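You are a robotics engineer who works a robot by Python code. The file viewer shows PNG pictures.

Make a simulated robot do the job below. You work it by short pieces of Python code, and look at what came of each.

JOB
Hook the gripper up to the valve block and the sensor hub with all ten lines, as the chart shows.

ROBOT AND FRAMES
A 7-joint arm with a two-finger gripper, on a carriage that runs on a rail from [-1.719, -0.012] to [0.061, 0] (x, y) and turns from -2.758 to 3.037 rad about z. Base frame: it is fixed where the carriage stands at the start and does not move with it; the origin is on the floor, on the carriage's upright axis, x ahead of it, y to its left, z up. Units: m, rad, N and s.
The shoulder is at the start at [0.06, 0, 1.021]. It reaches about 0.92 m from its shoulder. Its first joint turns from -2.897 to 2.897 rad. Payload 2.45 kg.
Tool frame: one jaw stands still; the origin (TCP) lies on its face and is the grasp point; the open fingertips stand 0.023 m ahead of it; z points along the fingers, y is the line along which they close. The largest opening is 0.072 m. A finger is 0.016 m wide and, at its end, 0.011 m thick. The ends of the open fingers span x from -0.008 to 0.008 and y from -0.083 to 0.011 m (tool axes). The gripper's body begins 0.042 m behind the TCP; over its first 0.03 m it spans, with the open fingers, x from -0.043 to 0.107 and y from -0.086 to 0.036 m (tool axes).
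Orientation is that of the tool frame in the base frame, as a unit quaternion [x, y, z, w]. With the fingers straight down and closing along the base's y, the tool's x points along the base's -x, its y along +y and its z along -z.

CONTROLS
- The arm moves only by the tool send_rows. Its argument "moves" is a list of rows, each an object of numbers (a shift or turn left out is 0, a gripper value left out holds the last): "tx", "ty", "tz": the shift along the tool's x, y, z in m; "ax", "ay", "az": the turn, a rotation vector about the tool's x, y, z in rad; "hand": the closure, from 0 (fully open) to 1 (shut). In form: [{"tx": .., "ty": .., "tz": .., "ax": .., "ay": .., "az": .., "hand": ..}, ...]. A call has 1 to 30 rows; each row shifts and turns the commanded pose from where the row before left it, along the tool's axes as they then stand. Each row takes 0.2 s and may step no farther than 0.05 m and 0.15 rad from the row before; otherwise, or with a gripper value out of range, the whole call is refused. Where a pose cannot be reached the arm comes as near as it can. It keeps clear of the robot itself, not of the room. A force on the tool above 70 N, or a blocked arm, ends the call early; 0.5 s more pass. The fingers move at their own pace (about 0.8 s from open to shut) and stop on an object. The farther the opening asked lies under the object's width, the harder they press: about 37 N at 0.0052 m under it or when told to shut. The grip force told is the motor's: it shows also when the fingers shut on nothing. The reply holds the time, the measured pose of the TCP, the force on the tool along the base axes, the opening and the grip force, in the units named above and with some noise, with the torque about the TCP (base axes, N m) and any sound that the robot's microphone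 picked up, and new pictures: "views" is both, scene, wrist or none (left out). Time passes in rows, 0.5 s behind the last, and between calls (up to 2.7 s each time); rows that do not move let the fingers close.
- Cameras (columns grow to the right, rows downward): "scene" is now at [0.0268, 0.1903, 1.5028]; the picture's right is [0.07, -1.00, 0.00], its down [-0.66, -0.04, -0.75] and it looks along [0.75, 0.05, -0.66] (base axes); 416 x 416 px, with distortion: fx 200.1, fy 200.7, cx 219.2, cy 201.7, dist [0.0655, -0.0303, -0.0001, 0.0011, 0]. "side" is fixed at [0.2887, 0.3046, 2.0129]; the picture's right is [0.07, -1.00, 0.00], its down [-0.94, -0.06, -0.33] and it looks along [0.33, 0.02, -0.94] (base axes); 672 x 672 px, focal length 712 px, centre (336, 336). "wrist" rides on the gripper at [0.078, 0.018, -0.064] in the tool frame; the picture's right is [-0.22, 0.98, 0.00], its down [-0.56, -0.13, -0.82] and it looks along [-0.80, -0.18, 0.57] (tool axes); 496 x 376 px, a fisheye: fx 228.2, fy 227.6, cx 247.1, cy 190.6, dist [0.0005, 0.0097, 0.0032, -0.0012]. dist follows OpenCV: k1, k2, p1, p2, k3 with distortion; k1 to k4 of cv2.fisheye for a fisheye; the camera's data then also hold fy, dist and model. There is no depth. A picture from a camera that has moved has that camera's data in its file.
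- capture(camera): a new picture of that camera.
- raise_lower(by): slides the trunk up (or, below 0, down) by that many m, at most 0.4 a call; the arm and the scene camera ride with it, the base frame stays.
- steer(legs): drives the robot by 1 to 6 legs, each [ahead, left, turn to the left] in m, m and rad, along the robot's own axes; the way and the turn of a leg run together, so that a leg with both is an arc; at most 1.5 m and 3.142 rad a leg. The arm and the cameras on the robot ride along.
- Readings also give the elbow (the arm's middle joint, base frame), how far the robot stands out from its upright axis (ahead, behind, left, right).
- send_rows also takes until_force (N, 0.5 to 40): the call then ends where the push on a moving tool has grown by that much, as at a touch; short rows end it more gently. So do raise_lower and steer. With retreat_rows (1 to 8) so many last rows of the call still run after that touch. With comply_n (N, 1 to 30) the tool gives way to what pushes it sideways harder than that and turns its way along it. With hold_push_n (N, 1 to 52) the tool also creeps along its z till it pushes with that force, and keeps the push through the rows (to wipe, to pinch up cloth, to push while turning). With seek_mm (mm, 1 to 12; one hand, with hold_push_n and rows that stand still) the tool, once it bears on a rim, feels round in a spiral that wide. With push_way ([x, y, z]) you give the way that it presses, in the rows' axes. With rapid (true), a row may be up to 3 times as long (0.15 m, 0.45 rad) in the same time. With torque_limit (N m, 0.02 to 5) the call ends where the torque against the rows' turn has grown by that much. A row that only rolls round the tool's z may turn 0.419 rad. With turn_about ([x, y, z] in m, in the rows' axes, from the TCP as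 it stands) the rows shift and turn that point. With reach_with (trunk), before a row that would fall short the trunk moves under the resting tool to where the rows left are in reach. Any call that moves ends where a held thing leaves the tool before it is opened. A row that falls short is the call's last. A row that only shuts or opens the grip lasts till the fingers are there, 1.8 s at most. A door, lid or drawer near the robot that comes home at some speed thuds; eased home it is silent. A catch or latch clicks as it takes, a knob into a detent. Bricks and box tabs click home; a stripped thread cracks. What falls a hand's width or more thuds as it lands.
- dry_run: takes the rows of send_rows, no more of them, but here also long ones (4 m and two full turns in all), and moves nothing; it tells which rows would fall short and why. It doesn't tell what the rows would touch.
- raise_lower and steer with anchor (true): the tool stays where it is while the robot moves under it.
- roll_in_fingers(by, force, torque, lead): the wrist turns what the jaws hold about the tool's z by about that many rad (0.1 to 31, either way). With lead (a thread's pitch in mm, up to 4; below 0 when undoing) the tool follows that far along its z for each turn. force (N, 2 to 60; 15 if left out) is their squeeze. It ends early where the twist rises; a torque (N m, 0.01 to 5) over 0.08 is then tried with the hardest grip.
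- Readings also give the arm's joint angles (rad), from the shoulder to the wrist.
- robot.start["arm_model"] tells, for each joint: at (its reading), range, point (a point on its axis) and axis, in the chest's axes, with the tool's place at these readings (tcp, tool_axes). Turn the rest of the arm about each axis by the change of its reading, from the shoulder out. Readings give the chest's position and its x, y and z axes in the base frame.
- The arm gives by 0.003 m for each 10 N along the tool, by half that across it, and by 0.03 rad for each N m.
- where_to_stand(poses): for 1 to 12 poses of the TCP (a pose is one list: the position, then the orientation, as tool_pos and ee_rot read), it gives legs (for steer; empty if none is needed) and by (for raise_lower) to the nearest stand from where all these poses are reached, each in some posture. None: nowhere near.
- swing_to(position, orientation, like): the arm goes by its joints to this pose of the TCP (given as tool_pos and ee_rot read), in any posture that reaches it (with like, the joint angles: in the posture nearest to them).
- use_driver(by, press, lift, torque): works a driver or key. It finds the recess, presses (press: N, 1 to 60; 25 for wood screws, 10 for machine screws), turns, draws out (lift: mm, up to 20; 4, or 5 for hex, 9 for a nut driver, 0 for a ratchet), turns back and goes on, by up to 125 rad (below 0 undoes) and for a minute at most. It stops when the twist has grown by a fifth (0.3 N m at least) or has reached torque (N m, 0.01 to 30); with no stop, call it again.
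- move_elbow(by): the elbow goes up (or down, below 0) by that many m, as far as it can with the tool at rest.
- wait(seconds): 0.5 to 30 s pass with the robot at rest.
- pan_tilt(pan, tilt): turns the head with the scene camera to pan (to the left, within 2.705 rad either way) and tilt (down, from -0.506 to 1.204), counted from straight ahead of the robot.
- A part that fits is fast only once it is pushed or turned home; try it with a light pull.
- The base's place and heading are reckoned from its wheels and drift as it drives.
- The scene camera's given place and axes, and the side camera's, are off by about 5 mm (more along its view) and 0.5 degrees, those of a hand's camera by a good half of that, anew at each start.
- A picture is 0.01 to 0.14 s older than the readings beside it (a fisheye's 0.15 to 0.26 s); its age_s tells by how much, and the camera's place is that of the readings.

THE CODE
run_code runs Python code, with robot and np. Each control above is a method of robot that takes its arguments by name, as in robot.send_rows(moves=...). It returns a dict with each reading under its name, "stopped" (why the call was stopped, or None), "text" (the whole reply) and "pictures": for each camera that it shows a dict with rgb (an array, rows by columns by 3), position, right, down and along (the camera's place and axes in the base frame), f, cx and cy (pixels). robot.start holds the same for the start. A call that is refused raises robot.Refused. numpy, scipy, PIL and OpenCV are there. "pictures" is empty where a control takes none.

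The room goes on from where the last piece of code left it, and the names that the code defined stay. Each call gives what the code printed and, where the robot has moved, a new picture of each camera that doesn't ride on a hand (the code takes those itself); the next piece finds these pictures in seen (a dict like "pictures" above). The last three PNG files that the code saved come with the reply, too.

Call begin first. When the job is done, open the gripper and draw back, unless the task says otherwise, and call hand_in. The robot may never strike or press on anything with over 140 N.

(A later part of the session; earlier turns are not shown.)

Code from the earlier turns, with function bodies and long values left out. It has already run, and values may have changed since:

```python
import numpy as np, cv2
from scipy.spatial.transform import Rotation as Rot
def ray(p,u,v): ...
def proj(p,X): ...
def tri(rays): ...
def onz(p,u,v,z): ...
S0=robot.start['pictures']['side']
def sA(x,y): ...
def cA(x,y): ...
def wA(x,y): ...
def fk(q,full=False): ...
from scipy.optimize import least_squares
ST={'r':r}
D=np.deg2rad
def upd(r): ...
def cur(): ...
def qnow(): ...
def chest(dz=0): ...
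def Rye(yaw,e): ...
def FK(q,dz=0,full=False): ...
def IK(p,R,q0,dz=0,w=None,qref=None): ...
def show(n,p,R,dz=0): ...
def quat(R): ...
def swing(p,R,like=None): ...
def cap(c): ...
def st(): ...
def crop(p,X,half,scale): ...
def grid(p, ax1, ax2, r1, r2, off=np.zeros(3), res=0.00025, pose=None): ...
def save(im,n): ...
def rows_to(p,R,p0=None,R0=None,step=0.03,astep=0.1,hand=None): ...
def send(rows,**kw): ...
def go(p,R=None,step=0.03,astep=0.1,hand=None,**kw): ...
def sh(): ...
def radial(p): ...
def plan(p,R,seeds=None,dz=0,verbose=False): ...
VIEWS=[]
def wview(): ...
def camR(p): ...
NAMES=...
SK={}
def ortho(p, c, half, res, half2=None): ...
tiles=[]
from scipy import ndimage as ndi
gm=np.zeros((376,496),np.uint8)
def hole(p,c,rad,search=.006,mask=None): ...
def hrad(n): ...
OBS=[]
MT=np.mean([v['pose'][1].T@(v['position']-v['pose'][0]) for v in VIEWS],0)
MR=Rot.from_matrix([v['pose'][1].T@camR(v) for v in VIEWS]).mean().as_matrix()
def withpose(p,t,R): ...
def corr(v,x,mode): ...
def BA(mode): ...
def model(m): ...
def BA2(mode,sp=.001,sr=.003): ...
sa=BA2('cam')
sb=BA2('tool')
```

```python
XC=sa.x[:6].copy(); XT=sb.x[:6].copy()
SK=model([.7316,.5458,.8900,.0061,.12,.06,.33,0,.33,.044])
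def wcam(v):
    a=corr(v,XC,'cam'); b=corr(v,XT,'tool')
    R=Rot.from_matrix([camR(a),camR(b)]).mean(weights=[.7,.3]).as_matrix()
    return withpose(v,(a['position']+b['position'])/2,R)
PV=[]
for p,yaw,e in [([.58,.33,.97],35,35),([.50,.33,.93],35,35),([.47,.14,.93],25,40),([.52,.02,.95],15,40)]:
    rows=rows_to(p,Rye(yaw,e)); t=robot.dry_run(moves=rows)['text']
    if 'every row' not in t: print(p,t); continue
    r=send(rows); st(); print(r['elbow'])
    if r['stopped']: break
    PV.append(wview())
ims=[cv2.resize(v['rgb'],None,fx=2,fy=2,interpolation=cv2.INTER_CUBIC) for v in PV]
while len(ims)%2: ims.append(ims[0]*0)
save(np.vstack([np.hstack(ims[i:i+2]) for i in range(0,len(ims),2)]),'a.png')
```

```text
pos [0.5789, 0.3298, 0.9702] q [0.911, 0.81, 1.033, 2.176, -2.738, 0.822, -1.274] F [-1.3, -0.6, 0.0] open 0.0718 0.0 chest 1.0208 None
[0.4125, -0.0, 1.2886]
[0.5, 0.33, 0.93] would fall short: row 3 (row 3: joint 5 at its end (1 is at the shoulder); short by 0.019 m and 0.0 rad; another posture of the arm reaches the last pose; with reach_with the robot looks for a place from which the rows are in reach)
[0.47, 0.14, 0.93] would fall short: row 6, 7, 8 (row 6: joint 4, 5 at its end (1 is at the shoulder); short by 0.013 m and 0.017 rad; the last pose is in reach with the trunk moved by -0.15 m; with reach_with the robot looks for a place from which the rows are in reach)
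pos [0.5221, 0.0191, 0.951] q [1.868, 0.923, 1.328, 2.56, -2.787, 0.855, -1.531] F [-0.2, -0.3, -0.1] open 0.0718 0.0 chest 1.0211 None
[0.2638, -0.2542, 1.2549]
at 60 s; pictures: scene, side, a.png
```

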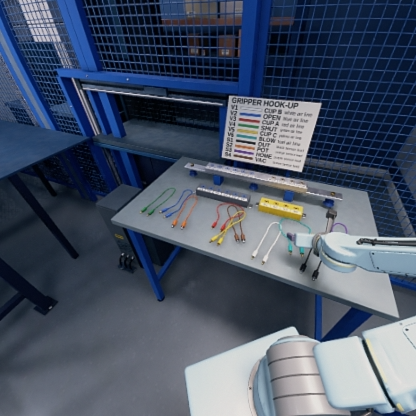

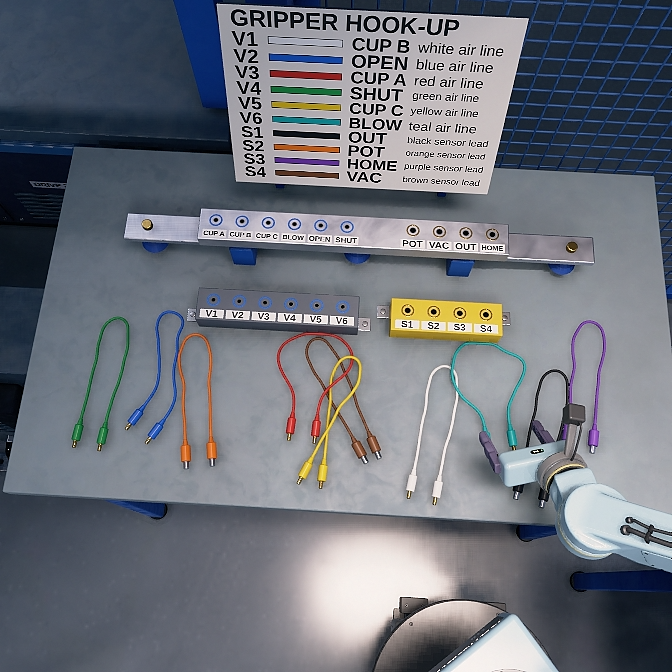

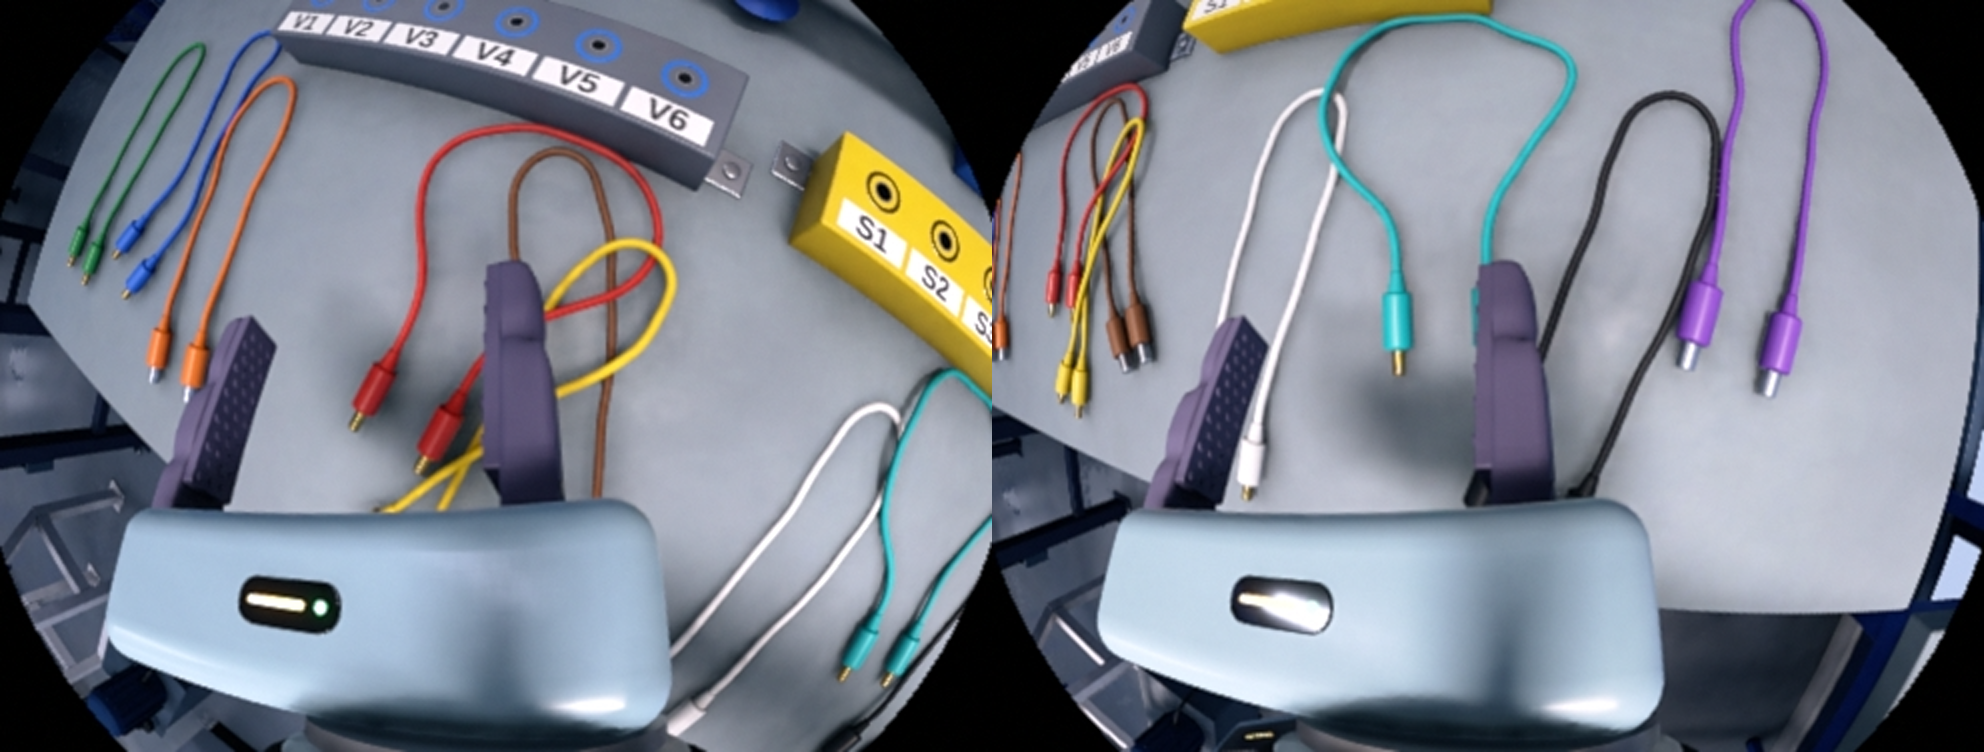

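```python
so=[(n,hole(S0,SK[n],hrad(n),search=.012)) for n in NAMES]
so=[(n,u) for n,u in so if u is not None]; print(len(so))
def f(x):
    c=corr(S0,x,'cam'); return np.r_[((proj(c,np.array([SK[n] for n,u in so]))-np.array([u for n,u in so]))/.1).ravel(),x[:3]/.006,x[3:]/.009]
s=least_squares(f,np.zeros(6),x_scale=.001); XS=s.x; print(XS,np.abs(s.fun[:-6]).mean()*.1)
def scam(p): return corr(p,XS,'cam')
def top(p,c,hx,hy,res,tick=.02,lines=False):
    im,X=ortho(p,np.array(c,float),hx,res,hy); im=im.copy()
    for x in np.arange(np.ceil((c[0]-hx)/tick),(c[0]+hx)/tick)*tick:
        i=int(round((c[0]+hx-x)/res)); cv2.putText(im,'%.0f'%(x*1e3),(8,i+4),0,.4,(255,255,0)); cv2.line(im,(0,i),(6,i),(255,255,0))
        for y in np.arange(np.ceil((c[1]-hy)/tick),(c[1]+hy)/tick)*tick:
            j=int(round((c[1]+hy-y)/res)); cv2.circle(im,(j,i),1,(255,255,0),-1)
    for y in np.arange(np.ceil((c[1]-hy)/tick),(c[1]+hy)/tick)*tick:
        j=int(round((c[1]+hy-y)/res)); cv2.putText(im,'%.0f'%(y*1e3),(j-12,18),0,.4,(255,255,0)); cv2.line(im,(j,0),(j,6),(255,255,0))
    return im
save(np.vstack([top(wcam(PV[1]),[.53,.02,.848],.05,.13,.0002,.01),top(scam(S0),[.53,.02,.848],.05,.13,.0002,.01)]),'a.png')
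save(np.hstack([top(wcam(PV[0]),[.58,.37,.848],.13,.09,.0003),top(scam(S0),[.58,.37,.848],.13,.09,.0003)]),'b.png')
```

```text
0
Traceback (most recent call last):
  File "code16", line 6, in <module>
    s=least_squares(f,np.zeros(6),x_scale=.001); XS=s.x; print(XS,np.abs(s.fun[:-6]).mean()*.1)
  File "code16", line 5, in f
    c=corr(S0,x,'cam'); return np.r_[((proj(c,np.array([SK[n] for n,u in so]))-np.array([u for n,u in so]))/.1).ravel(),x[:3]/.006,x[3:]/.009]
                                       ~~~~^^^^^^^^^^^^^^^^^^^^^^^^^^^^^^^^^^^
  File "code2", line 14, in proj
    X=np.atleast_2d(X)-np.array(p['position'])
      ~~~~~~~~~~~~~~~~^~~~~~~~~~~~~~~~~~~~~~~~
ValueError: operands could not be broadcast together with shapes (1,0) (3,)
at 60 s; pictures: none, as the robot has not moved
```

```python
def hole(p,c,rad,search=.006,mask=None,thr=4):
    res=.00025; im,X=ortho(p,c,max(.016,search+.008),res); g=im.astype(float).mean(2)
    if p.get('model')=='fisheye':
        uv=proj(p,X[::16,::16].reshape(-1,3))
        if (uv<0).any() or (uv[:,0]>495).any() or (uv[:,1]>375).any() or (np.hypot(uv[:,0]-247,uv[:,1]-190)>243).any(): return None
    s=rad/res/1.414
    dog=ndi.gaussian_filter(g,s*1.25)-ndi.gaussian_filter(g,s*.8)
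    n=g.shape[0]; yy,xx=np.mgrid[:n,:n]; dog2=np.where(np.hypot(yy-n//2,xx-n//2)<search/res,dog,-1e9)
    i,j=np.unravel_index(dog2.argmax(),g.shape)
    if dog[i,j]<thr or np.hypot(i-n//2,j-n//2)>search/res-2: return None
    di=.5*(dog[i-1,j]-dog[i+1,j])/(dog[i-1,j]-2*dog[i,j]+dog[i+1,j]); dj=.5*(dog[i,j-1]-dog[i,j+1])/(dog[i,j-1]-2*dog[i,j]+dog[i,j+1])
    Y=X[i,j]-np.array([di*res,dj*res,0])
    if mask is not None:
        a=np.linspace(0,6.28,12); uv=np.round(proj(p,Y+.007*np.stack([np.cos(a),np.sin(a),0*a],1))).astype(int)
        if (uv<0).any() or (uv[:,0]>495).any() or (uv[:,1]>375).any() or mask[uv[:,1],uv[:,0]].any(): return None
    return proj(p,Y)[0]
so=[(n,hole(S0,SK[n],hrad(n),search=.012)) for n in NAMES]
so=[(n,u) for n,u in so if u is not None]; print(len(so))
def f(x):
    c=corr(S0,x,'cam'); return np.r_[((proj(c,np.array([SK[n] for n,u in so]))-np.array([u for n,u in so]))/.1).ravel(),x[:3]/.006,x[3:]/.009]
s=least_squares(f,np.zeros(6),x_scale=.001); XS=s.x; print(XS,np.abs(s.fun[:-6]).mean()*.1)
def scam(p): return corr(p,XS,'cam')
def top(p,c,hx,hy,res,tick=.02,lines=False):
    im,X=ortho(p,np.array(c,float),hx,res,hy); im=im.copy()
    for x in np.arange(np.ceil((c[0]-hx)/tick),(c[0]+hx)/tick)*tick:
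        i=int(round((c[0]+hx-x)/res)); cv2.putText(im,'%.0f'%(x*1e3),(8,i+4),0,.4,(255,255,0)); cv2.line(im,(0,i),(6,i),(255,255,0))
        for y in np.arange(np.ceil((c[1]-hy)/tick),(c[1]+hy)/tick)*tick:
            j=int(round((c[1]+hy-y)/res)); cv2.circle(im,(j,i),1,(255,255,0),-1)
    for y in np.arange(np.ceil((c[1]-hy)/tick),(c[1]+hy)/tick)*tick:
        j=int(round((c[1]+hy-y)/res)); cv2.putText(im,'%.0f'%(y*1e3),(j-12,18),0,.4,(255,255,0)); cv2.line(im,(j,0),(j,6),(255,255,0))
    return im
save(np.vstack([top(wcam(PV[1]),[.53,.02,.848],.05,.13,.0002,.01),top(scam(S0),[.53,.02,.848],.05,.13,.0002,.01)]),'a.png')
save(np.hstack([top(wcam(PV[0]),[.58,.37,.848],.13,.09,.0003),top(scam(S0),[.58,.37,.848],.13,.09,.0003)]),'b.png')
```

```text
20
[-0.0034 -0.0018  0.0001 -0.0026  0.0009  0.0016] 0.03301816072000676
at 60 s; pictures: a.png, b.png
```

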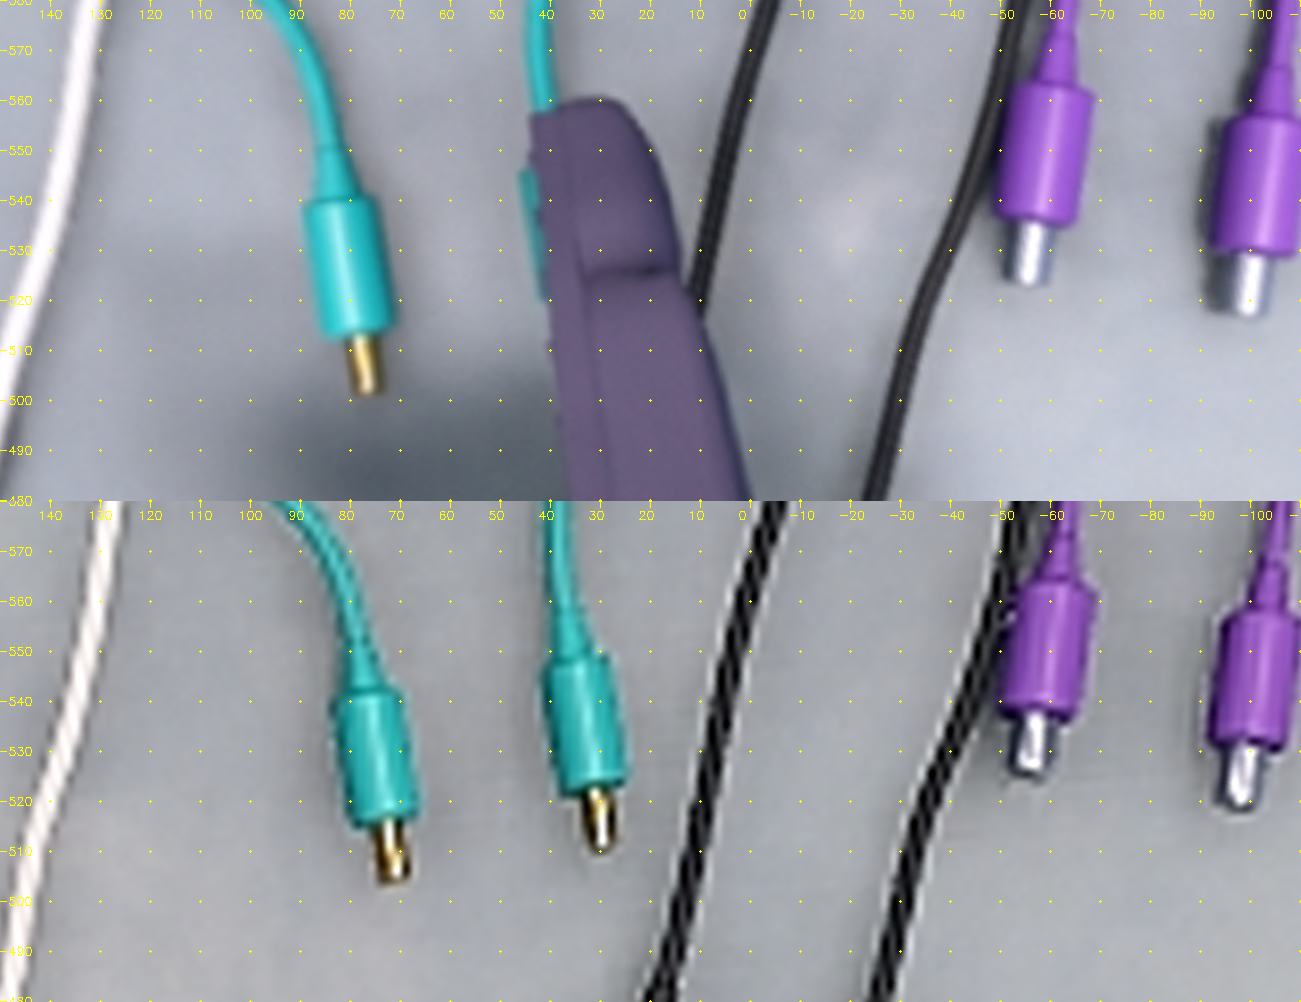

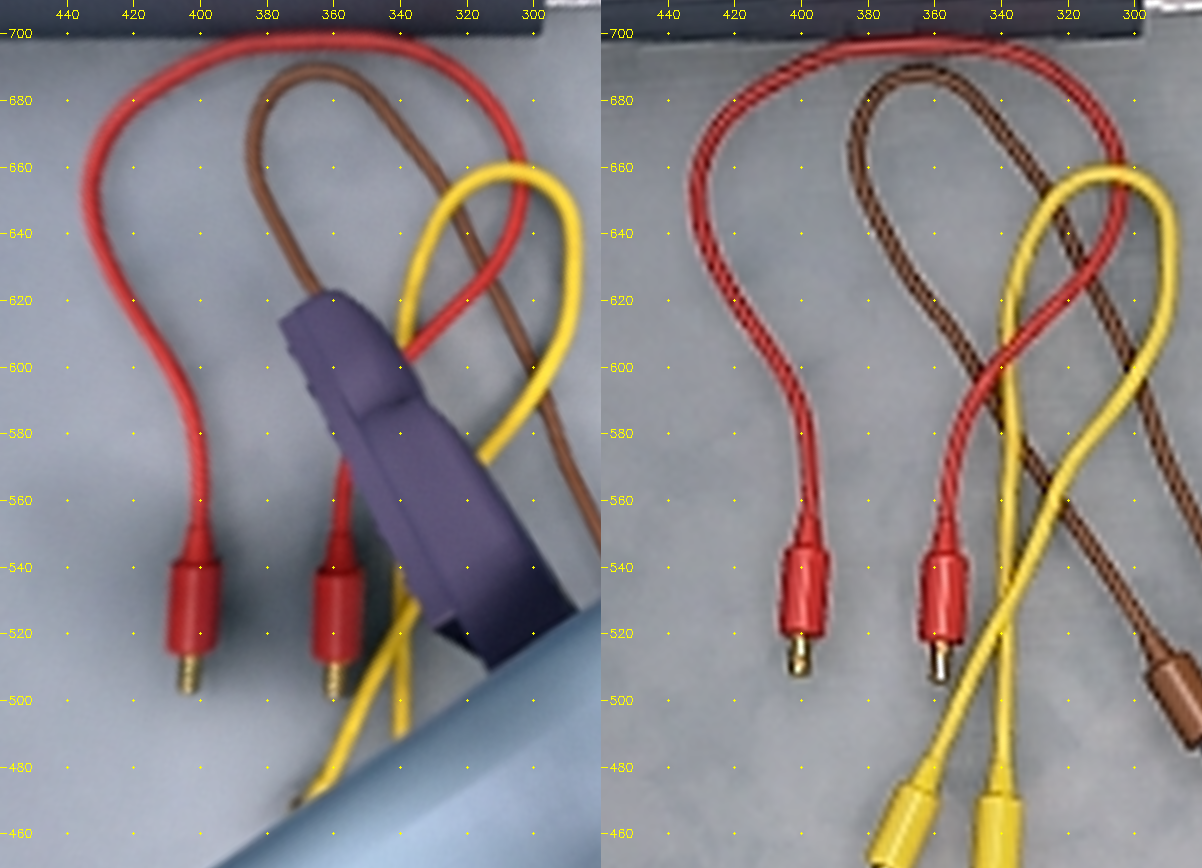

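```python
ZT=0.85
AIR=dict(r=.007,L=.026,pr=.003,pl=.012); SEN=dict(r=.008,L=.026,pr=.0045,pl=.012)
KIND={c:AIR for c in 'white blue red green yellow teal'.split()}; KIND.update({c:SEN for c in 'black orange purple brown'.split()})
def cyl(c,u,r,a,b,n=24):
    u=np.array(u)/np.linalg.norm(u); e1=np.cross(u,[0.1,0.2,1.]); e1/=np.linalg.norm(e1); e2=np.cross(u,e1); t=np.linspace(0,2*np.pi,n,endpoint=False)
    ring=r*(np.outer(np.cos(t),e1)+np.outer(np.sin(t),e2))
    return np.vstack([c+u*a+ring,c+u*b+ring])
def hull(uv): return cv2.convexHull(uv.astype(np.float32))[:,0]
def outline(p,c,u,K,n=80):
    h=hull(proj(p,cyl(c,u,K['r'],-K['L']/2,K['L']/2,48))); h=np.vstack([h,h[:1]]).astype(float)
    s=np.r_[0,np.cumsum(np.linalg.norm(np.diff(h,axis=0),axis=1))]; t=np.linspace(0,s[-1],n,endpoint=False)
    pts=np.stack([np.interp(t,s,h[:,0]),np.interp(t,s,h[:,1])],1); tg=np.roll(pts,-1,0)-np.roll(pts,1,0); nr=np.stack([tg[:,1],-tg[:,0]],1); nr/=np.linalg.norm(nr,axis=1)[:,None]
    nr*=np.sign(((pts-pts.mean(0))*nr).sum(1))[:,None]
    return pts,nr
def feat(p,col):
    im=p['rgb'].astype(float); s=im.sum(2)+60; R_,G_,B_=[im[...,i] for i in range(3)]
    f={'red':R_-G_,'orange':R_-B_,'yellow':(R_+G_)/2-B_,'green':G_-(R_+B_)/2,'teal':(G_+B_)/2-R_,'blue':B_-R_,'purple':(R_+B_)/2-G_,'brown':R_-B_}
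    if col=='white': return R_/255
    if col=='black': return -np.maximum(G_,40)/255
    return f[col]/s*2
def samp(F,uv): return ndi.map_coordinates(F,[uv[:,1],uv[:,0]],order=1,mode='nearest')
from scipy.optimize import minimize
def udir(yaw): return -np.array([np.cos(D(yaw)),np.sin(D(yaw)),0])   # yaw = heading from tip to cable
def fitplug(p,col,x,y,yaw,z=None,rng=.005):
    K=KIND[col]; z=ZT+K['r'] if z is None else z; F=feat(p,col)
    d=max(.8,.001*p['f']/np.linalg.norm(np.array([x,y,z])-p['position']))
    def sc(v):
        pts,nr=outline(p,np.array([v[0]*1e-3,v[1]*1e-3,z]),udir(v[2]*3),K)
        return -(samp(F,pts-nr*d)-samp(F,pts+nr*d)).mean()
    c=[[x*1e3+a,y*1e3+b,yaw/3] for a in np.arange(-rng*1e3,rng*1e3+.1,2) for b in np.arange(-rng*1e3,rng*1e3+.1,2)]
    v=np.array(min(c,key=sc)); s=minimize(sc,v,method='Nelder-Mead',options=dict(initial_simplex=np.vstack([v,v+np.eye(3)*1.5]),xatol=.02,fatol=1e-5))
    return np.array([s.x[0]*1e-3,s.x[1]*1e-3,z]),s.x[2]*3,-s.fun
def overlay(p,c,u,K,half=None,size=500,extra=()):
    uv=proj(p,c)[0]; half=half or .04*p['f']/np.linalg.norm(c-p['position']); sc=size/2/half
    M=np.array([[sc,0,-sc*(uv[0]-half)],[0,sc,-sc*(uv[1]-half)]]); im=cv2.warpAffine(p['rgb'],M,(size,size),flags=cv2.INTER_CUBIC)
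    for r_,a,b in [(K['r'],-K['L']/2,K['L']/2),(K['pr'],K['L']/2,K['L']/2+K['pl'])]:
        h=(hull(proj(p,cyl(c,u,r_,a,b)))-uv+half)*sc; cv2.polylines(im,[np.round(h*16).astype(np.int32)],True,(0,255,0),1,cv2.LINE_AA,4)
    for X in extra:
        h=(proj(p,X)-uv+half)*sc; cv2.polylines(im,[np.round(h*16).astype(np.int32)],True,(255,255,0),1,cv2.LINE_AA,4)
    return im
ims=[]
for cam in (scam(S0),wcam(PV[1])):
    row=[]
    for col,x,y,yaw in [('purple',.543,-.098,-6),('purple',.549,-.056,-6),('teal',.528,.076,8)]:
        c,yw,s=fitplug(cam,col,x,y,yaw); print(col,c,round(yw,1),round(s,3)); row.append(overlay(cam,c,udir(yw),KIND[col]))
    ims.append(np.hstack(row))
save(np.vstack(ims),'a.png')
def path(wps,step=.03,astep=.1):
    p0,R0=cur(); rows=[]
    for p,R in wps:
        R=R0 if R is None else R
        rows+=rows_to(p,R,p0,R0,step,astep); p0,R0=np.array(p,float),R
    return rows
def check(wps):
    t=robot.dry_run(moves=path(wps,step=.04,astep=.15)[:30])['text']; print(t); return 'every row' in t
check([([.50,-.05,1.0],Rye(0,70)),([.48,-.15,.92],Rye(-6,115))])
```

```text
purple [ 0.5427 -0.0975  0.858 ] -8.8 0.233
purple [ 0.5486 -0.0557  0.858 ] -6.1 0.201
teal [0.5272 0.0769 0.857 ] 9.1 0.364
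purple [ 0.5422 -0.0971  0.858 ] -7.6 0.18
purple [ 0.5483 -0.0553  0.858 ] -7.5 0.202
teal [0.5269 0.0768 0.857 ] 9.6 0.317
would fall short: row 10 (row 10: joint 7 at its end (1 is at the shoulder); short by 0.019 m and 0.122 rad; another posture of the arm reaches the last pose; with reach_with the robot looks for a place from which the rows are in reach)
at 60 s; pictures: scene, side, a.png
```

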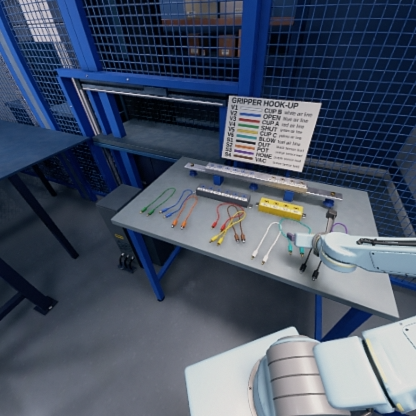

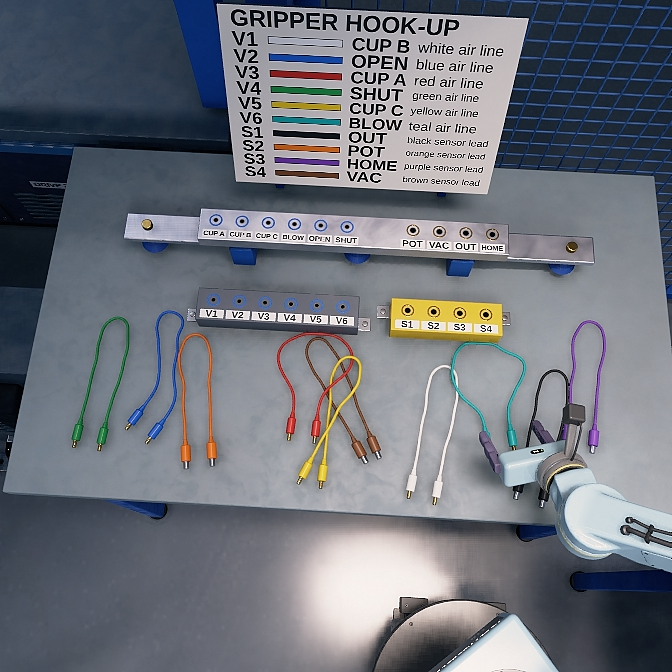

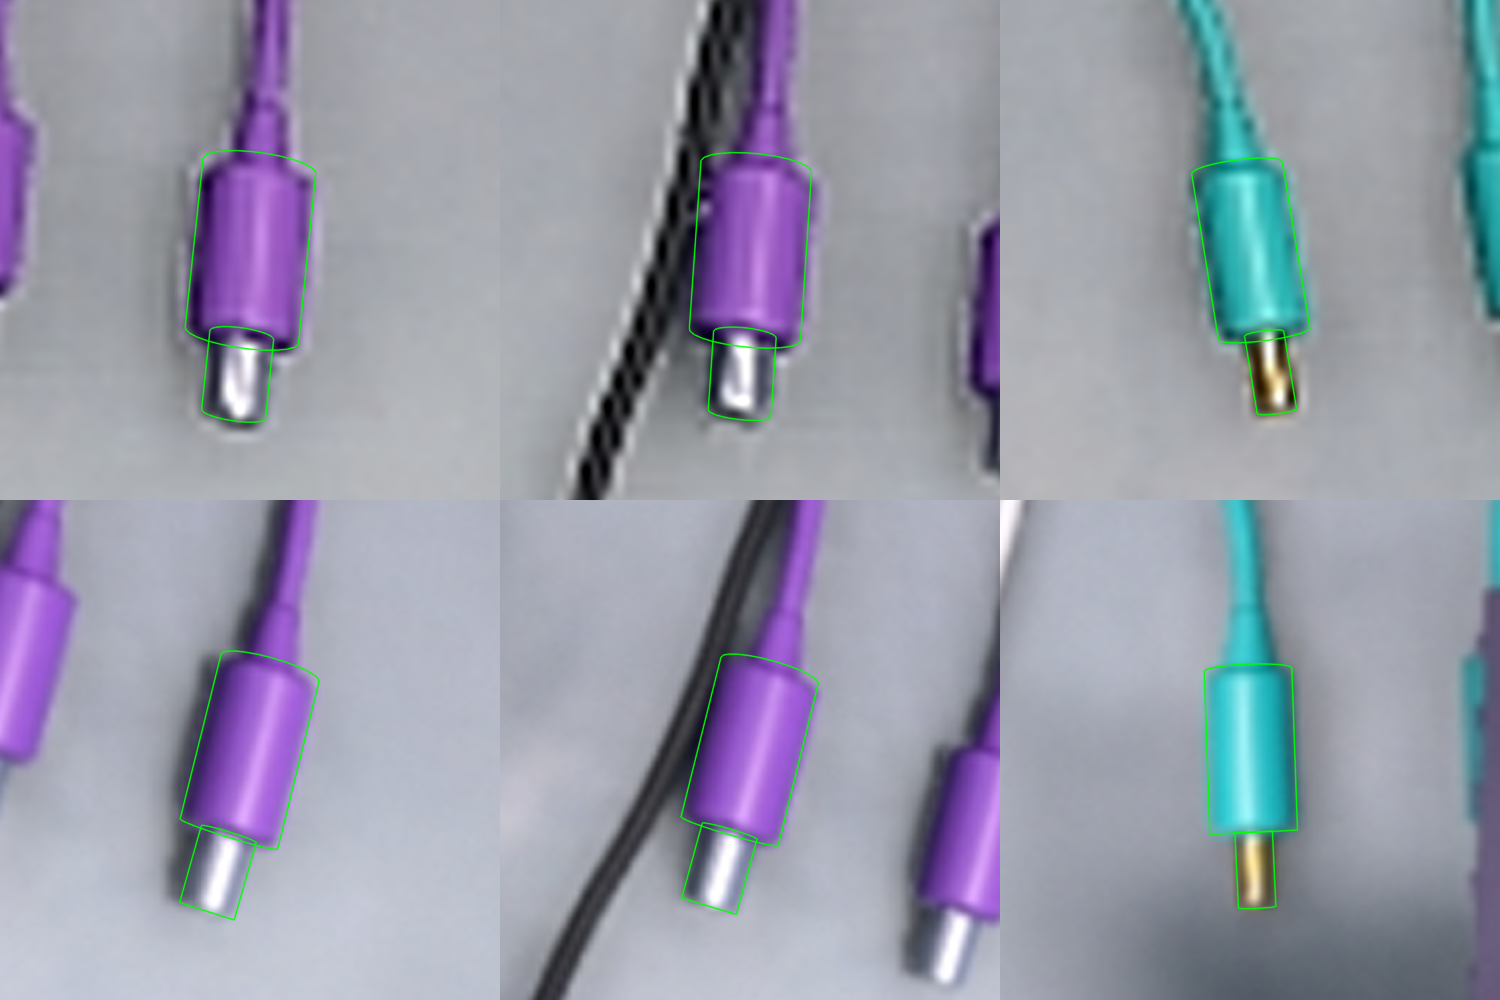

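```python
def hand(w): return float(np.clip(1-w/0.072,0,1))
go(cur()[0]+[0.03,0,.12],Rye(15,50),hand=hand(.025)); st()
p=np.array([.48,-.13,1.02]); R=Rye(-6,115)
q,ep,er=plan(p,R,seeds=[[1.0,.6,-.2,1.8,-2.5,-1.2,0]],verbose=True)
swing(p,R,q); st()
go([.48,-.13,.885],R); go([.48,-.13,.885],R); st()
def low():
    t,R=cur(); return min((t+R@np.array([x,y,.023]))[2] for x in(-.008,.008) for y in (.008,-.033))
print(low())
r=go([.48,-.13,.865],R,step=.001,until_force=3); print(r['text']); print(low())
```

```text
pos [0.5526, 0.02, 1.072] q [1.998, 0.506, 1.499, 2.264, -1.428, 0.403, -2.332] F [-0.3, 0.2, 0.5] open 0.0245 0.0 chest 1.0211 None
[ 0.91  0.47 -0.2   1.82 -2.74 -1.52  0.15] 0.0 0.0 1.11
pos [0.4799, -0.1293, 1.0198] q [0.873, 0.471, -0.248, 1.826, -2.73, -1.513, 0.127] F [0.3, -0.8, -0.3] open 0.0245 0.1 chest 1.0214 None
pos [0.4815, -0.1284, 0.8855] q [0.667, 0.766, -0.539, 1.916, -2.574, -1.15, -0.239] F [-0.2, -0.8, 0.5] open 0.0245 0.0 chest 1.0216 None
0.8612714659712021
STOP stopped in row 15: the force on the tool changed by as much as was asked; the commanded pose now lies on the row's line, as far along as the tool got
t: 72.2
tool_pos: [0.4831, -0.1304, 0.8749]
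ee_rot: [0.974, -0.054, -0.218, -0.011]
wrist_force: [-0.1, -0.2, 0.5]
moment: [0.01, -0.01, 0.0]
opening: 0.0245
grip_force: 0.0
joint angles: [0.675, 0.789, -0.534, 1.911, -2.564, -1.133, -0.248]
elbow: [0.4178, 0.0214, 1.2843]
joints allow a turn about the tool's z of: [3.665, -2.967]
trunk travel left (down, up): [-0.505, 0.085]
robot x, y, heading: [0.0604, 0.0026, 0.688]
stands out: [0.374, 1.621, 1.345, 0.491]
chest position: [0.0569, -0.0015, 1.0216]
chest axes: [[0.7732, 0.6342, 0.0], [-0.6342, 0.7732, 0.0], [0.0, 0.0, 1.0]]
head pan, tilt: [-0.3, 0.698]
stopped in row 15: the force on the tool changed by as much as was asked; the commanded pose now lies on the row's line, as far along as the tool got
0.8506140448161947
at 72 s; pictures: scene, side
```

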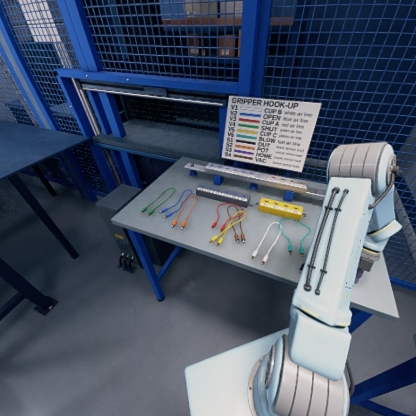

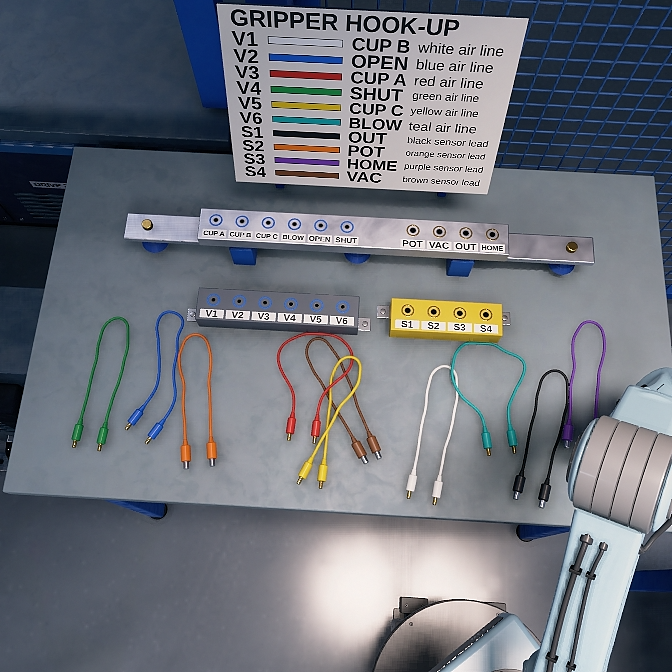

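```python
def shift(d,step=.03,**kw):
    t,R=cur(); return send(rows_to(t+np.array(d,float),R,t,R,step=step),**kw)
shift([0,0,.03])
def pr():
    r=ST['r']; c=np.array(r['chest position']); t=np.array(r['tool_pos']); print(r['t'],t,c,t-c,fk(qnow())[0]@chest()[1].T,r['ee_rot'],r['wrist_force'])
pr()
for i in range(3): upd(robot.wait(seconds=1)); pr()
for d in ([0,0,.001],[0,0,.001],[0,0,.005],[0,0,.005],[0,0,-.012],[.005,0,0],[-.005,0,0],[0,0,0],[0,.005,0],[0,-.005,0]):
    shift(d); print(d,end=' '); pr()
```

```text
72.9 [ 0.4804 -0.13    0.9033] [ 0.0567 -0.0014  1.0216] [ 0.4237 -0.1286 -0.1183] [ 0.4236 -0.1289 -0.118 ] [0.974, -0.054, -0.218, -0.011] [0.1, 0.5, 0.1]
73.9 [ 0.4817 -0.1286  0.9039] [ 0.0569 -0.0015  1.0216] [ 0.4248 -0.1271 -0.1177] [ 0.4238 -0.129  -0.1187] [0.974, -0.054, -0.218, -0.011] [0.9, -0.2, -0.5]
74.9 [ 0.4817 -0.1286  0.9039] [ 0.0569 -0.0015  1.0216] [ 0.4248 -0.1271 -0.1177] [ 0.4238 -0.129  -0.1187] [0.974, -0.054, -0.218, -0.011] [0.3, -0.4, -0.3]
75.9 [ 0.4817 -0.1286  0.9039] [ 0.0569 -0.0015  1.0216] [ 0.4248 -0.1271 -0.1177] [ 0.4238 -0.129  -0.1187] [0.974, -0.054, -0.218, -0.011] [0.8, 0.6, -0.5]
[0, 0, 0.001] 76.4 [ 0.4818 -0.1292  0.9041] [ 0.0569 -0.0015  1.0216] [ 0.4249 -0.1277 -0.1175] [ 0.4239 -0.1288 -0.1167] [0.974, -0.054, -0.218, -0.011] [-0.3, 0.4, 0.9]
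[0, 0, 0.001] 76.8 [ 0.4829 -0.1298  0.9059] [ 0.0568 -0.0015  1.0217] [ 0.4261 -0.1283 -0.1158] [ 0.4244 -0.1306 -0.1157] [0.974, -0.054, -0.218, -0.011] [-0.7, -0.7, 0.4]
[0, 0, 0.005] 77.3 [ 0.4819 -0.1302  0.9117] [ 0.0568 -0.0014  1.0217] [ 0.4251 -0.1288 -0.11  ] [ 0.4246 -0.1301 -0.111 ] [0.974, -0.054, -0.218, -0.011] [-0.1, -0.8, -1.2]
[0, 0, 0.005] 77.8 [ 0.4821 -0.1283  0.9158] [ 0.0567 -0.0014  1.0217] [ 0.4254 -0.1269 -0.1059] [ 0.4245 -0.129  -0.1056] [0.974, -0.054, -0.218, -0.011] [0.4, -0.5, 0.6]
[0, 0, -0.012] 78.4 [ 0.4819 -0.128   0.9043] [ 0.0568 -0.0015  1.0217] [ 0.4251 -0.1265 -0.1174] [ 0.4246 -0.1294 -0.1171] [0.974, -0.055, -0.218, -0.012] [-0.4, 0.1, 0.1]
[0.005, 0, 0] 79.0 [ 0.4887 -0.1295  0.9057] [ 0.0569 -0.0015  1.0216] [ 0.4318 -0.128  -0.1159] [ 0.4303 -0.1294 -0.1171] [0.974, -0.054, -0.218, -0.011] [0.0, 0.1, 0.7]
[-0.005, 0, 0] 79.4 [ 0.4817 -0.1301  0.9047] [ 0.0567 -0.0015  1.0217] [ 0.425  -0.1286 -0.117 ] [ 0.4246 -0.1294 -0.1171] [0.974, -0.055, -0.218, -0.012] [0.2, -0.7, 0.3]
[0, 0, 0] 79.7 [ 0.4821 -0.1301  0.9048] [ 0.0568 -0.0015  1.0216] [ 0.4253 -0.1286 -0.1168] [ 0.4247 -0.1292 -0.1173] [0.974, -0.054, -0.218, -0.011] [-0.2, -0.2, -0.2]
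[0, 0.005, 0] 80.2 [ 0.4817 -0.1237  0.9045] [ 0.0568 -0.0014  1.0216] [ 0.4249 -0.1223 -0.1171] [ 0.4245 -0.1252 -0.1169] [0.974, -0.054, -0.218, -0.011] [0.1, 0.3, -0.5]
[0, -0.005, 0] 80.7 [ 0.4821 -0.13    0.9044] [ 0.0569 -0.0016  1.0216] [ 0.4252 -0.1284 -0.1172] [ 0.4245 -0.1299 -0.117 ] [0.974, -0.054, -0.218, -0.011] [0.1, -0.3, 0.0]
at 81 s; pictures: scene, side
```

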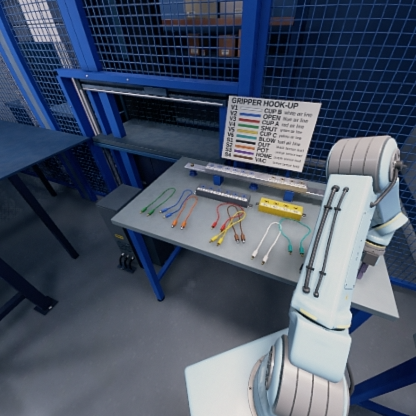

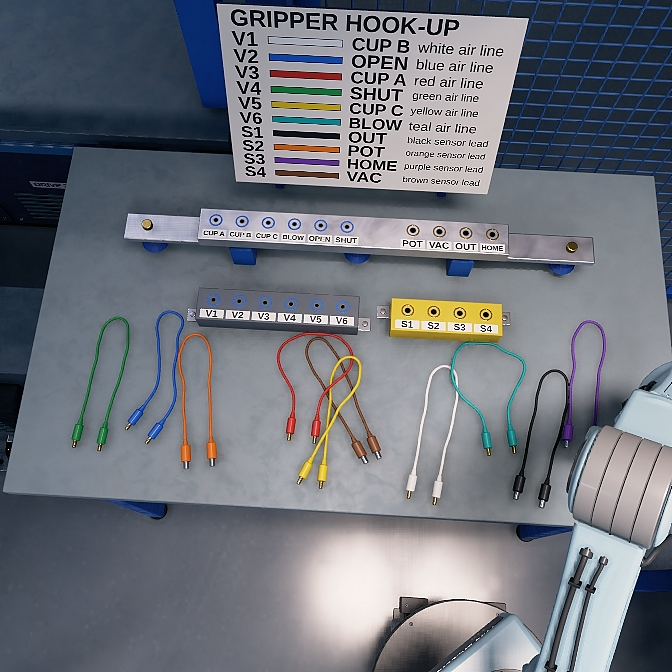

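```python
def cmd(): return ST['cmd'][0].copy(),ST['cmd'][1].copy()
def apply_rows(p,R,rows):
    for w in rows:
        p=p+R@np.array([w.get('tx',0),w.get('ty',0),w.get('tz',0)]); R=R@Rot.from_rotvec([w.get('ax',0),w.get('ay',0),w.get('az',0)]).as_matrix()
    return p,R
def swing(p,R,like=None):
    kw=dict(position=[float(a) for a in p],orientation=quat(R))
    if like is not None: kw['like']=[float(a) for a in like]
    r=upd(robot.swing_to(**kw)); ST['cmd']=(np.array(p,float),R.copy())
    if r['stopped']: print('STOP',r['stopped']); ST['cmd']=cur()
    return r
def extra(r):
    keys=('t:','tool_pos','ee_rot','wrist_force','moment','opening','grip_force','joint angles','elbow','joints allow','trunk travel','robot x','stands out','chest','head pan','mean force')
    return ' | '.join(l for l in r['text'].split('\n') if not l.startswith(keys))
def send(rows,quiet=False,**kw):
    for i in range(0,len(rows),30):
        p0,R0=cmd(); ch=rows[i:i+30]
        r=upd(robot.send_rows(moves=ch,**kw)); p1,R1=apply_rows(p0,R0,ch); x=extra(r)
        if x and not quiet: print('  >',x)
        t,R=cur()
        if r['stopped'] or 'hold_push_n' in kw or 'comply_n' in kw:
            d=p1-p0; n=np.linalg.norm(d)
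            if 'until_force' in kw and 'comply_n' not in kw and n>1e-4 and np.abs(R1-R0).max()<1e-6 and np.linalg.norm(np.cross(t-p0,d/n))<.003: ST['cmd']=(p0+d/n*((t-p0)@d/n),R0)
            else: ST['cmd']=(t,R)
            if r['stopped']: break
        else:
            ST['cmd']=(p1,R1)
            if (np.linalg.norm(t-p1)>.004 or Rot.from_matrix(R.T@R1).magnitude()>.03) and np.linalg.norm(r['wrist_force'])<3: print('  off by',(t-p1)*1e3,Rot.from_matrix(R.T@R1).magnitude())
    return r
def path(wps,step=.03,astep=.1):
    p0,R0=cmd(); rows=[]
    for p,R in wps:
        R=R0 if R is None else R
        rows+=rows_to(p,R,p0,R0,step,astep); p0,R0=np.array(p,float),R
    return rows
def go(p,R=None,step=0.03,astep=0.1,hand=None,**kw):
    rows=path([(p,R)],step,astep)
    if hand is not None:
        for w in rows: w['hand']=float(hand)
    return send(rows,**kw)
def shift(d,step=.03,**kw): return go(cmd()[0]+np.array(d,float),None,step,**kw)
def resync():
    p,R=cmd(); return swing(p,R,qnow())
def st():
    r=ST['r']; print('cmd',cmd()[0],'err',((cur()[0]-cmd()[0])*1e3).round(1),'q',np.round(r['joint angles'],2),'F',r['wrist_force'],'open',r['opening'],r['grip_force'],'elb',np.round(r['elbow'],2),'ch',r['chest position'][2])
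def wview():
    upd(robot.wait(seconds=0.5)); w=dict(cap('wrist')); w['pose']=cur(); w['cmd']=cmd(); return w
TM=MT+MR@(XT[:3]+XC[:3])/2; RM=MR@Rot.from_rotvec((XT[3:]+XC[3:])/2).as_matrix()
def ccam(w,pose=None):
    t,R=w['cmd'] if pose is None else pose; return withpose(w,t+R@TM,R@RM)
def tcam(w): return withpose(w,TM,RM)
def pickpose(col,c,yaw,a=25,gap=.0025,cl=.001,back=.002):
    K=KIND[col]; R=Rye(yaw,90+a); zg=.023-(K['r']-cl-.008*np.sin(D(a)))/np.cos(D(a))
    g=c-udir(yaw)*back
    return g-R@np.array([0,-(K['r']+gap),zg]),R
def big(w,s=2.5): return cv2.resize(w['rgb'],None,fx=s,fy=s,interpolation=cv2.INTER_CUBIC)
col='purple'; c=np.array([.5425,-.0973,.858]); yaw=-8
p,R=pickpose(col,c,yaw)
shift([0,0,.03]); swing(p+[0,0,.05],R,qnow()); st()
go(p+[0,0,.02]); w1=wview()
go(p,step=.003,until_force=4); st(); w2=wview()
save(np.hstack([overlay(ccam(w),c,udir(yaw),KIND[col],size=700) for w in (w1,w2)]),'a.png'); save(big(w2),'b.png')
```

```text
Traceback (most recent call last):
  File "code21", line 60, in <module>
    shift([0,0,.03]); swing(p+[0,0,.05],R,qnow()); st()
    ~~~~~^^^^^^^^^^^
  File "code21", line 42, in shift
    def shift(d,step=.03,**kw): return go(cmd()[0]+np.array(d,float),None,step,**kw)
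                                          ~~~^^
  File "code21", line 2, in cmd
    def cmd(): return ST['cmd'][0].copy(),ST['cmd'][1].copy()
                      ~~^^^^^^^
KeyError: 'cmd'
at 81 s; pictures: none, as the robot has not moved
```

```python
ST['cmd']=cur()
shift([0,0,.03]); swing(p+[0,0,.05],R,qnow()); st()
go(p+[0,0,.02]); w1=wview()
go(p,step=.003,until_force=4); st(); w2=wview()
save(np.hstack([overlay(ccam(w),c,udir(yaw),KIND[col],size=700) for w in (w1,w2)]),'a.png'); save(big(w2),'b.png')
```

```text
cmd [ 0.551  -0.1091  0.9252] err [ 0.5 -0.3 -0.7] q [ 0.58  0.82 -0.63  1.67 -2.39 -1.46 -0.08] F [0.8, 0.2, 0.2] open 0.0245 0.1 elb [0.42 0.05 1.28] ch 1.0214
cmd [ 0.551  -0.1091  0.8752] err [ 0.3 -0.5 -1.5] q [ 0.59  0.9  -0.61  1.68 -2.38 -1.35 -0.14] F [0.0, 0.7, 0.0] open 0.0245 0.0 elb [0.44 0.05 1.25] ch 1.0214
at 86 s; pictures: scene, side, a.png, b.png
```

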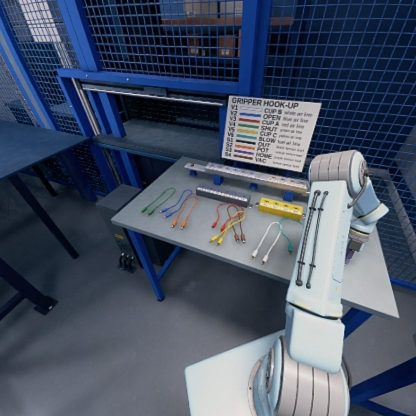

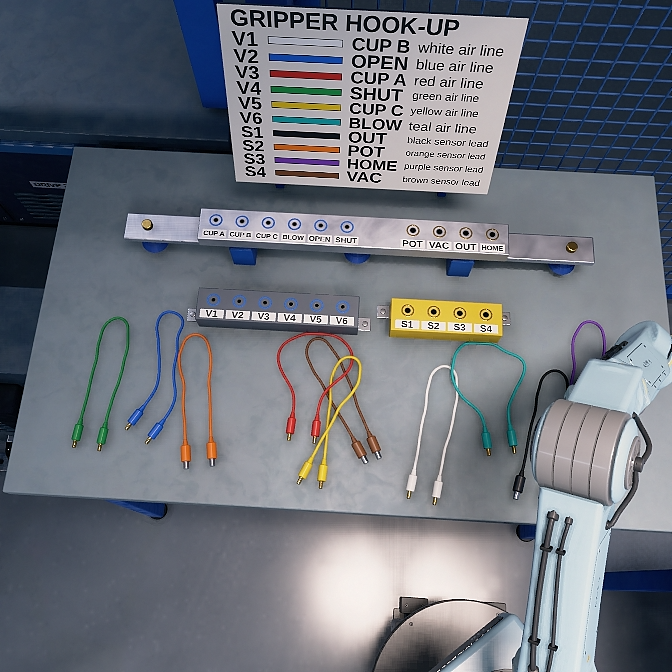

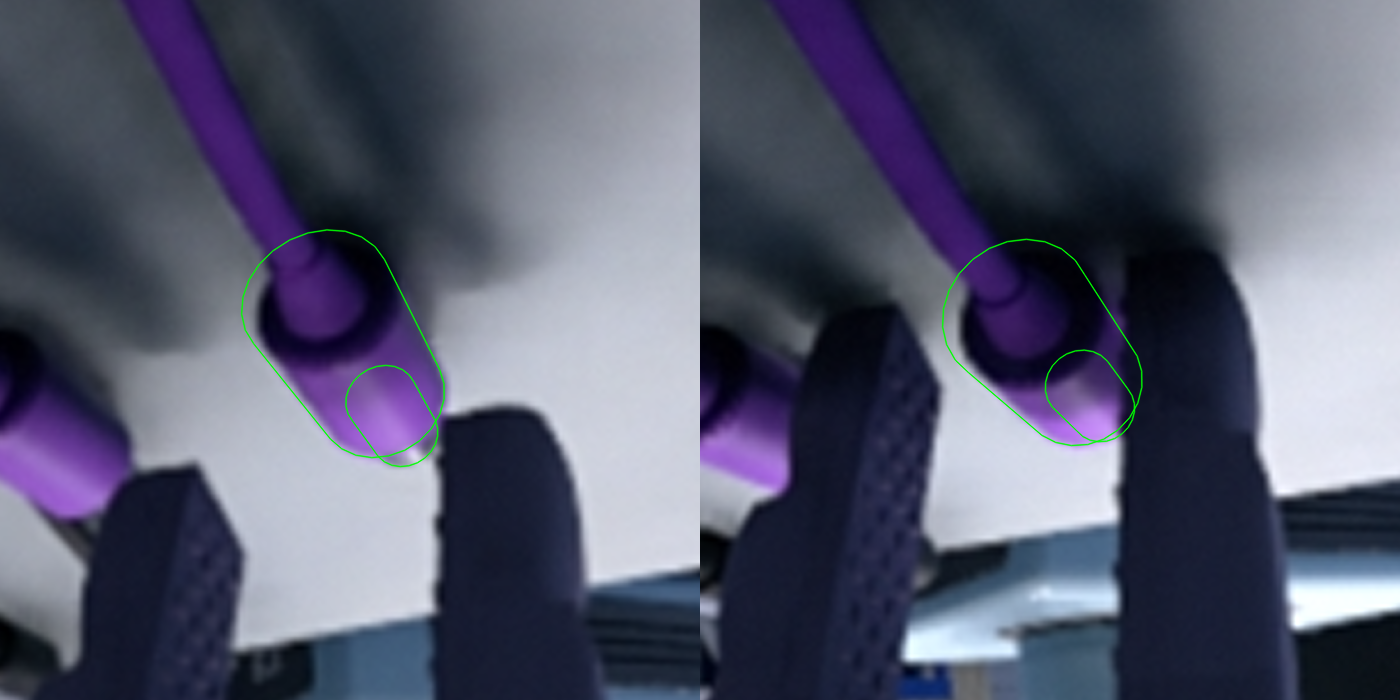

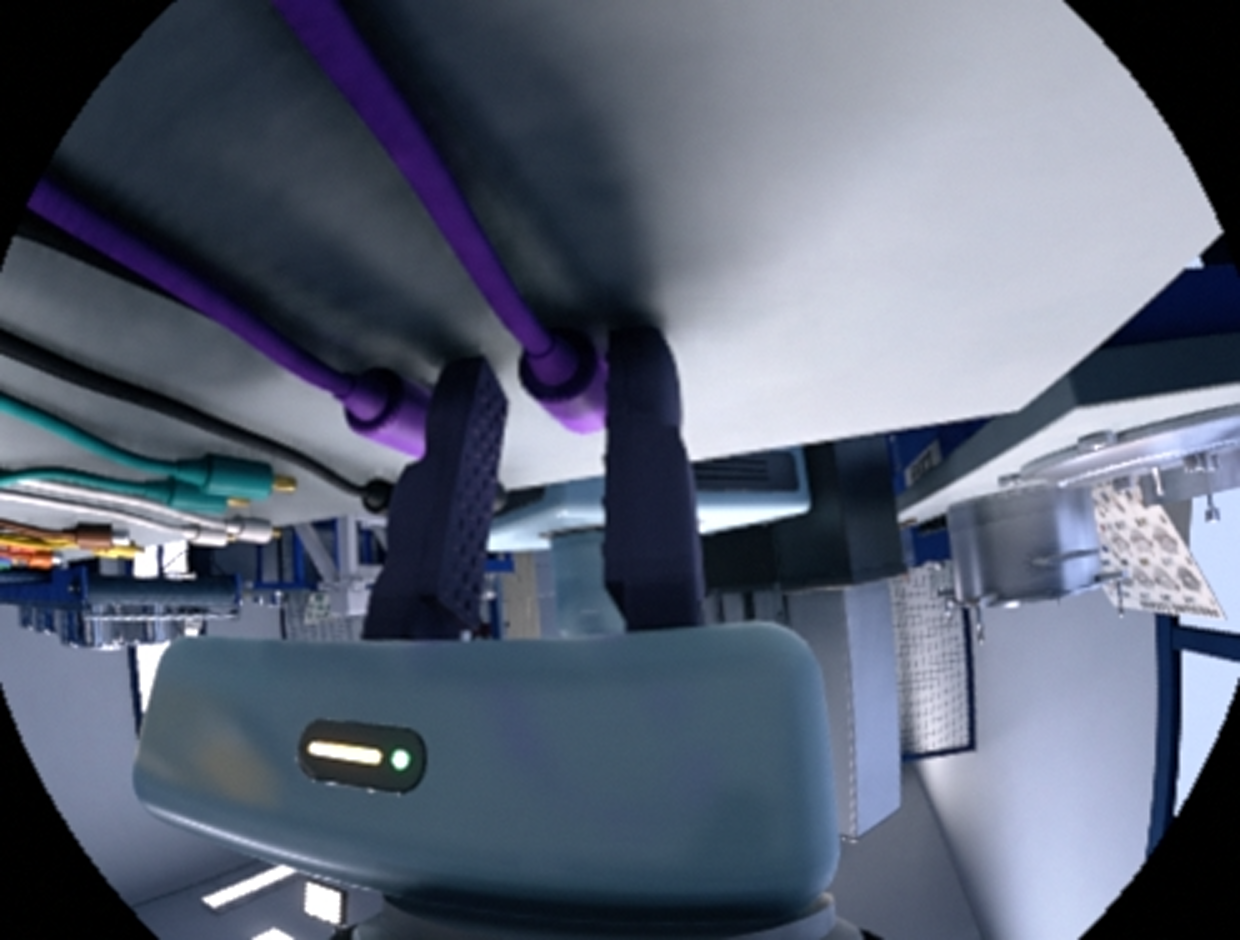

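```python
H={}
def grasp(col,a=25,cl=.001,back=.002,side=.0015):
    K=KIND[col]; p,R=cmd()
    if side: go(p+R@[0,-side,0])
    r=send([{'hand':1.0}]); r=send([{},{}]); print('open',r['opening'],r['grip_force'],r['wrist_force'])
    zg=.023-(K['r']-cl-.008*np.sin(D(a)))/np.cos(D(a)); u=np.array([-np.cos(D(a)),0,np.sin(D(a))])
    H.update(col=col,a=a,u=u,c=np.array([0,-K['r'],zg])+u*back,K=K)
def tipT(): return H['c']+H['u']*(H['K']['L']/2+H['K']['pl'])
def inspose(n,yaw,h,off=(0,0,0)):
    R=Rye(yaw,H['a']); return SK[n]+[0,0,h]+np.array(off)-R@tipT(),R
def held(w,size=600,extra=()): return overlay(tcam(w),H['c'],H['u'],H['K'],size=size,extra=extra)
grasp('purple'); w1=wview()
shift([0,0,.04],step=.01); w2=wview(); st()
save(np.hstack([held(w1),held(w2)]),'a.png')
p,R=inspose('HOME',5,.05)
wps=[([.60,-.07,1.02],Rye(-3,80)),([.72,0.0,1.06],Rye(3,45)),(p,R)]
check(wps)
```

```text
open 0.0143 37.4 [0.1, 0.6, 0.2]
cmd [ 0.5512 -0.1076  0.9152] err [-0.1  0.2 -0.7] q [ 0.57  0.83 -0.63  1.68 -2.38 -1.44 -0.09] F [0.4, -0.6, -0.2] open 0.0143 37.0 elb [0.43 0.05 1.27] ch 1.0214
every row is in reach
at 90 s; pictures: scene, side, a.png
```

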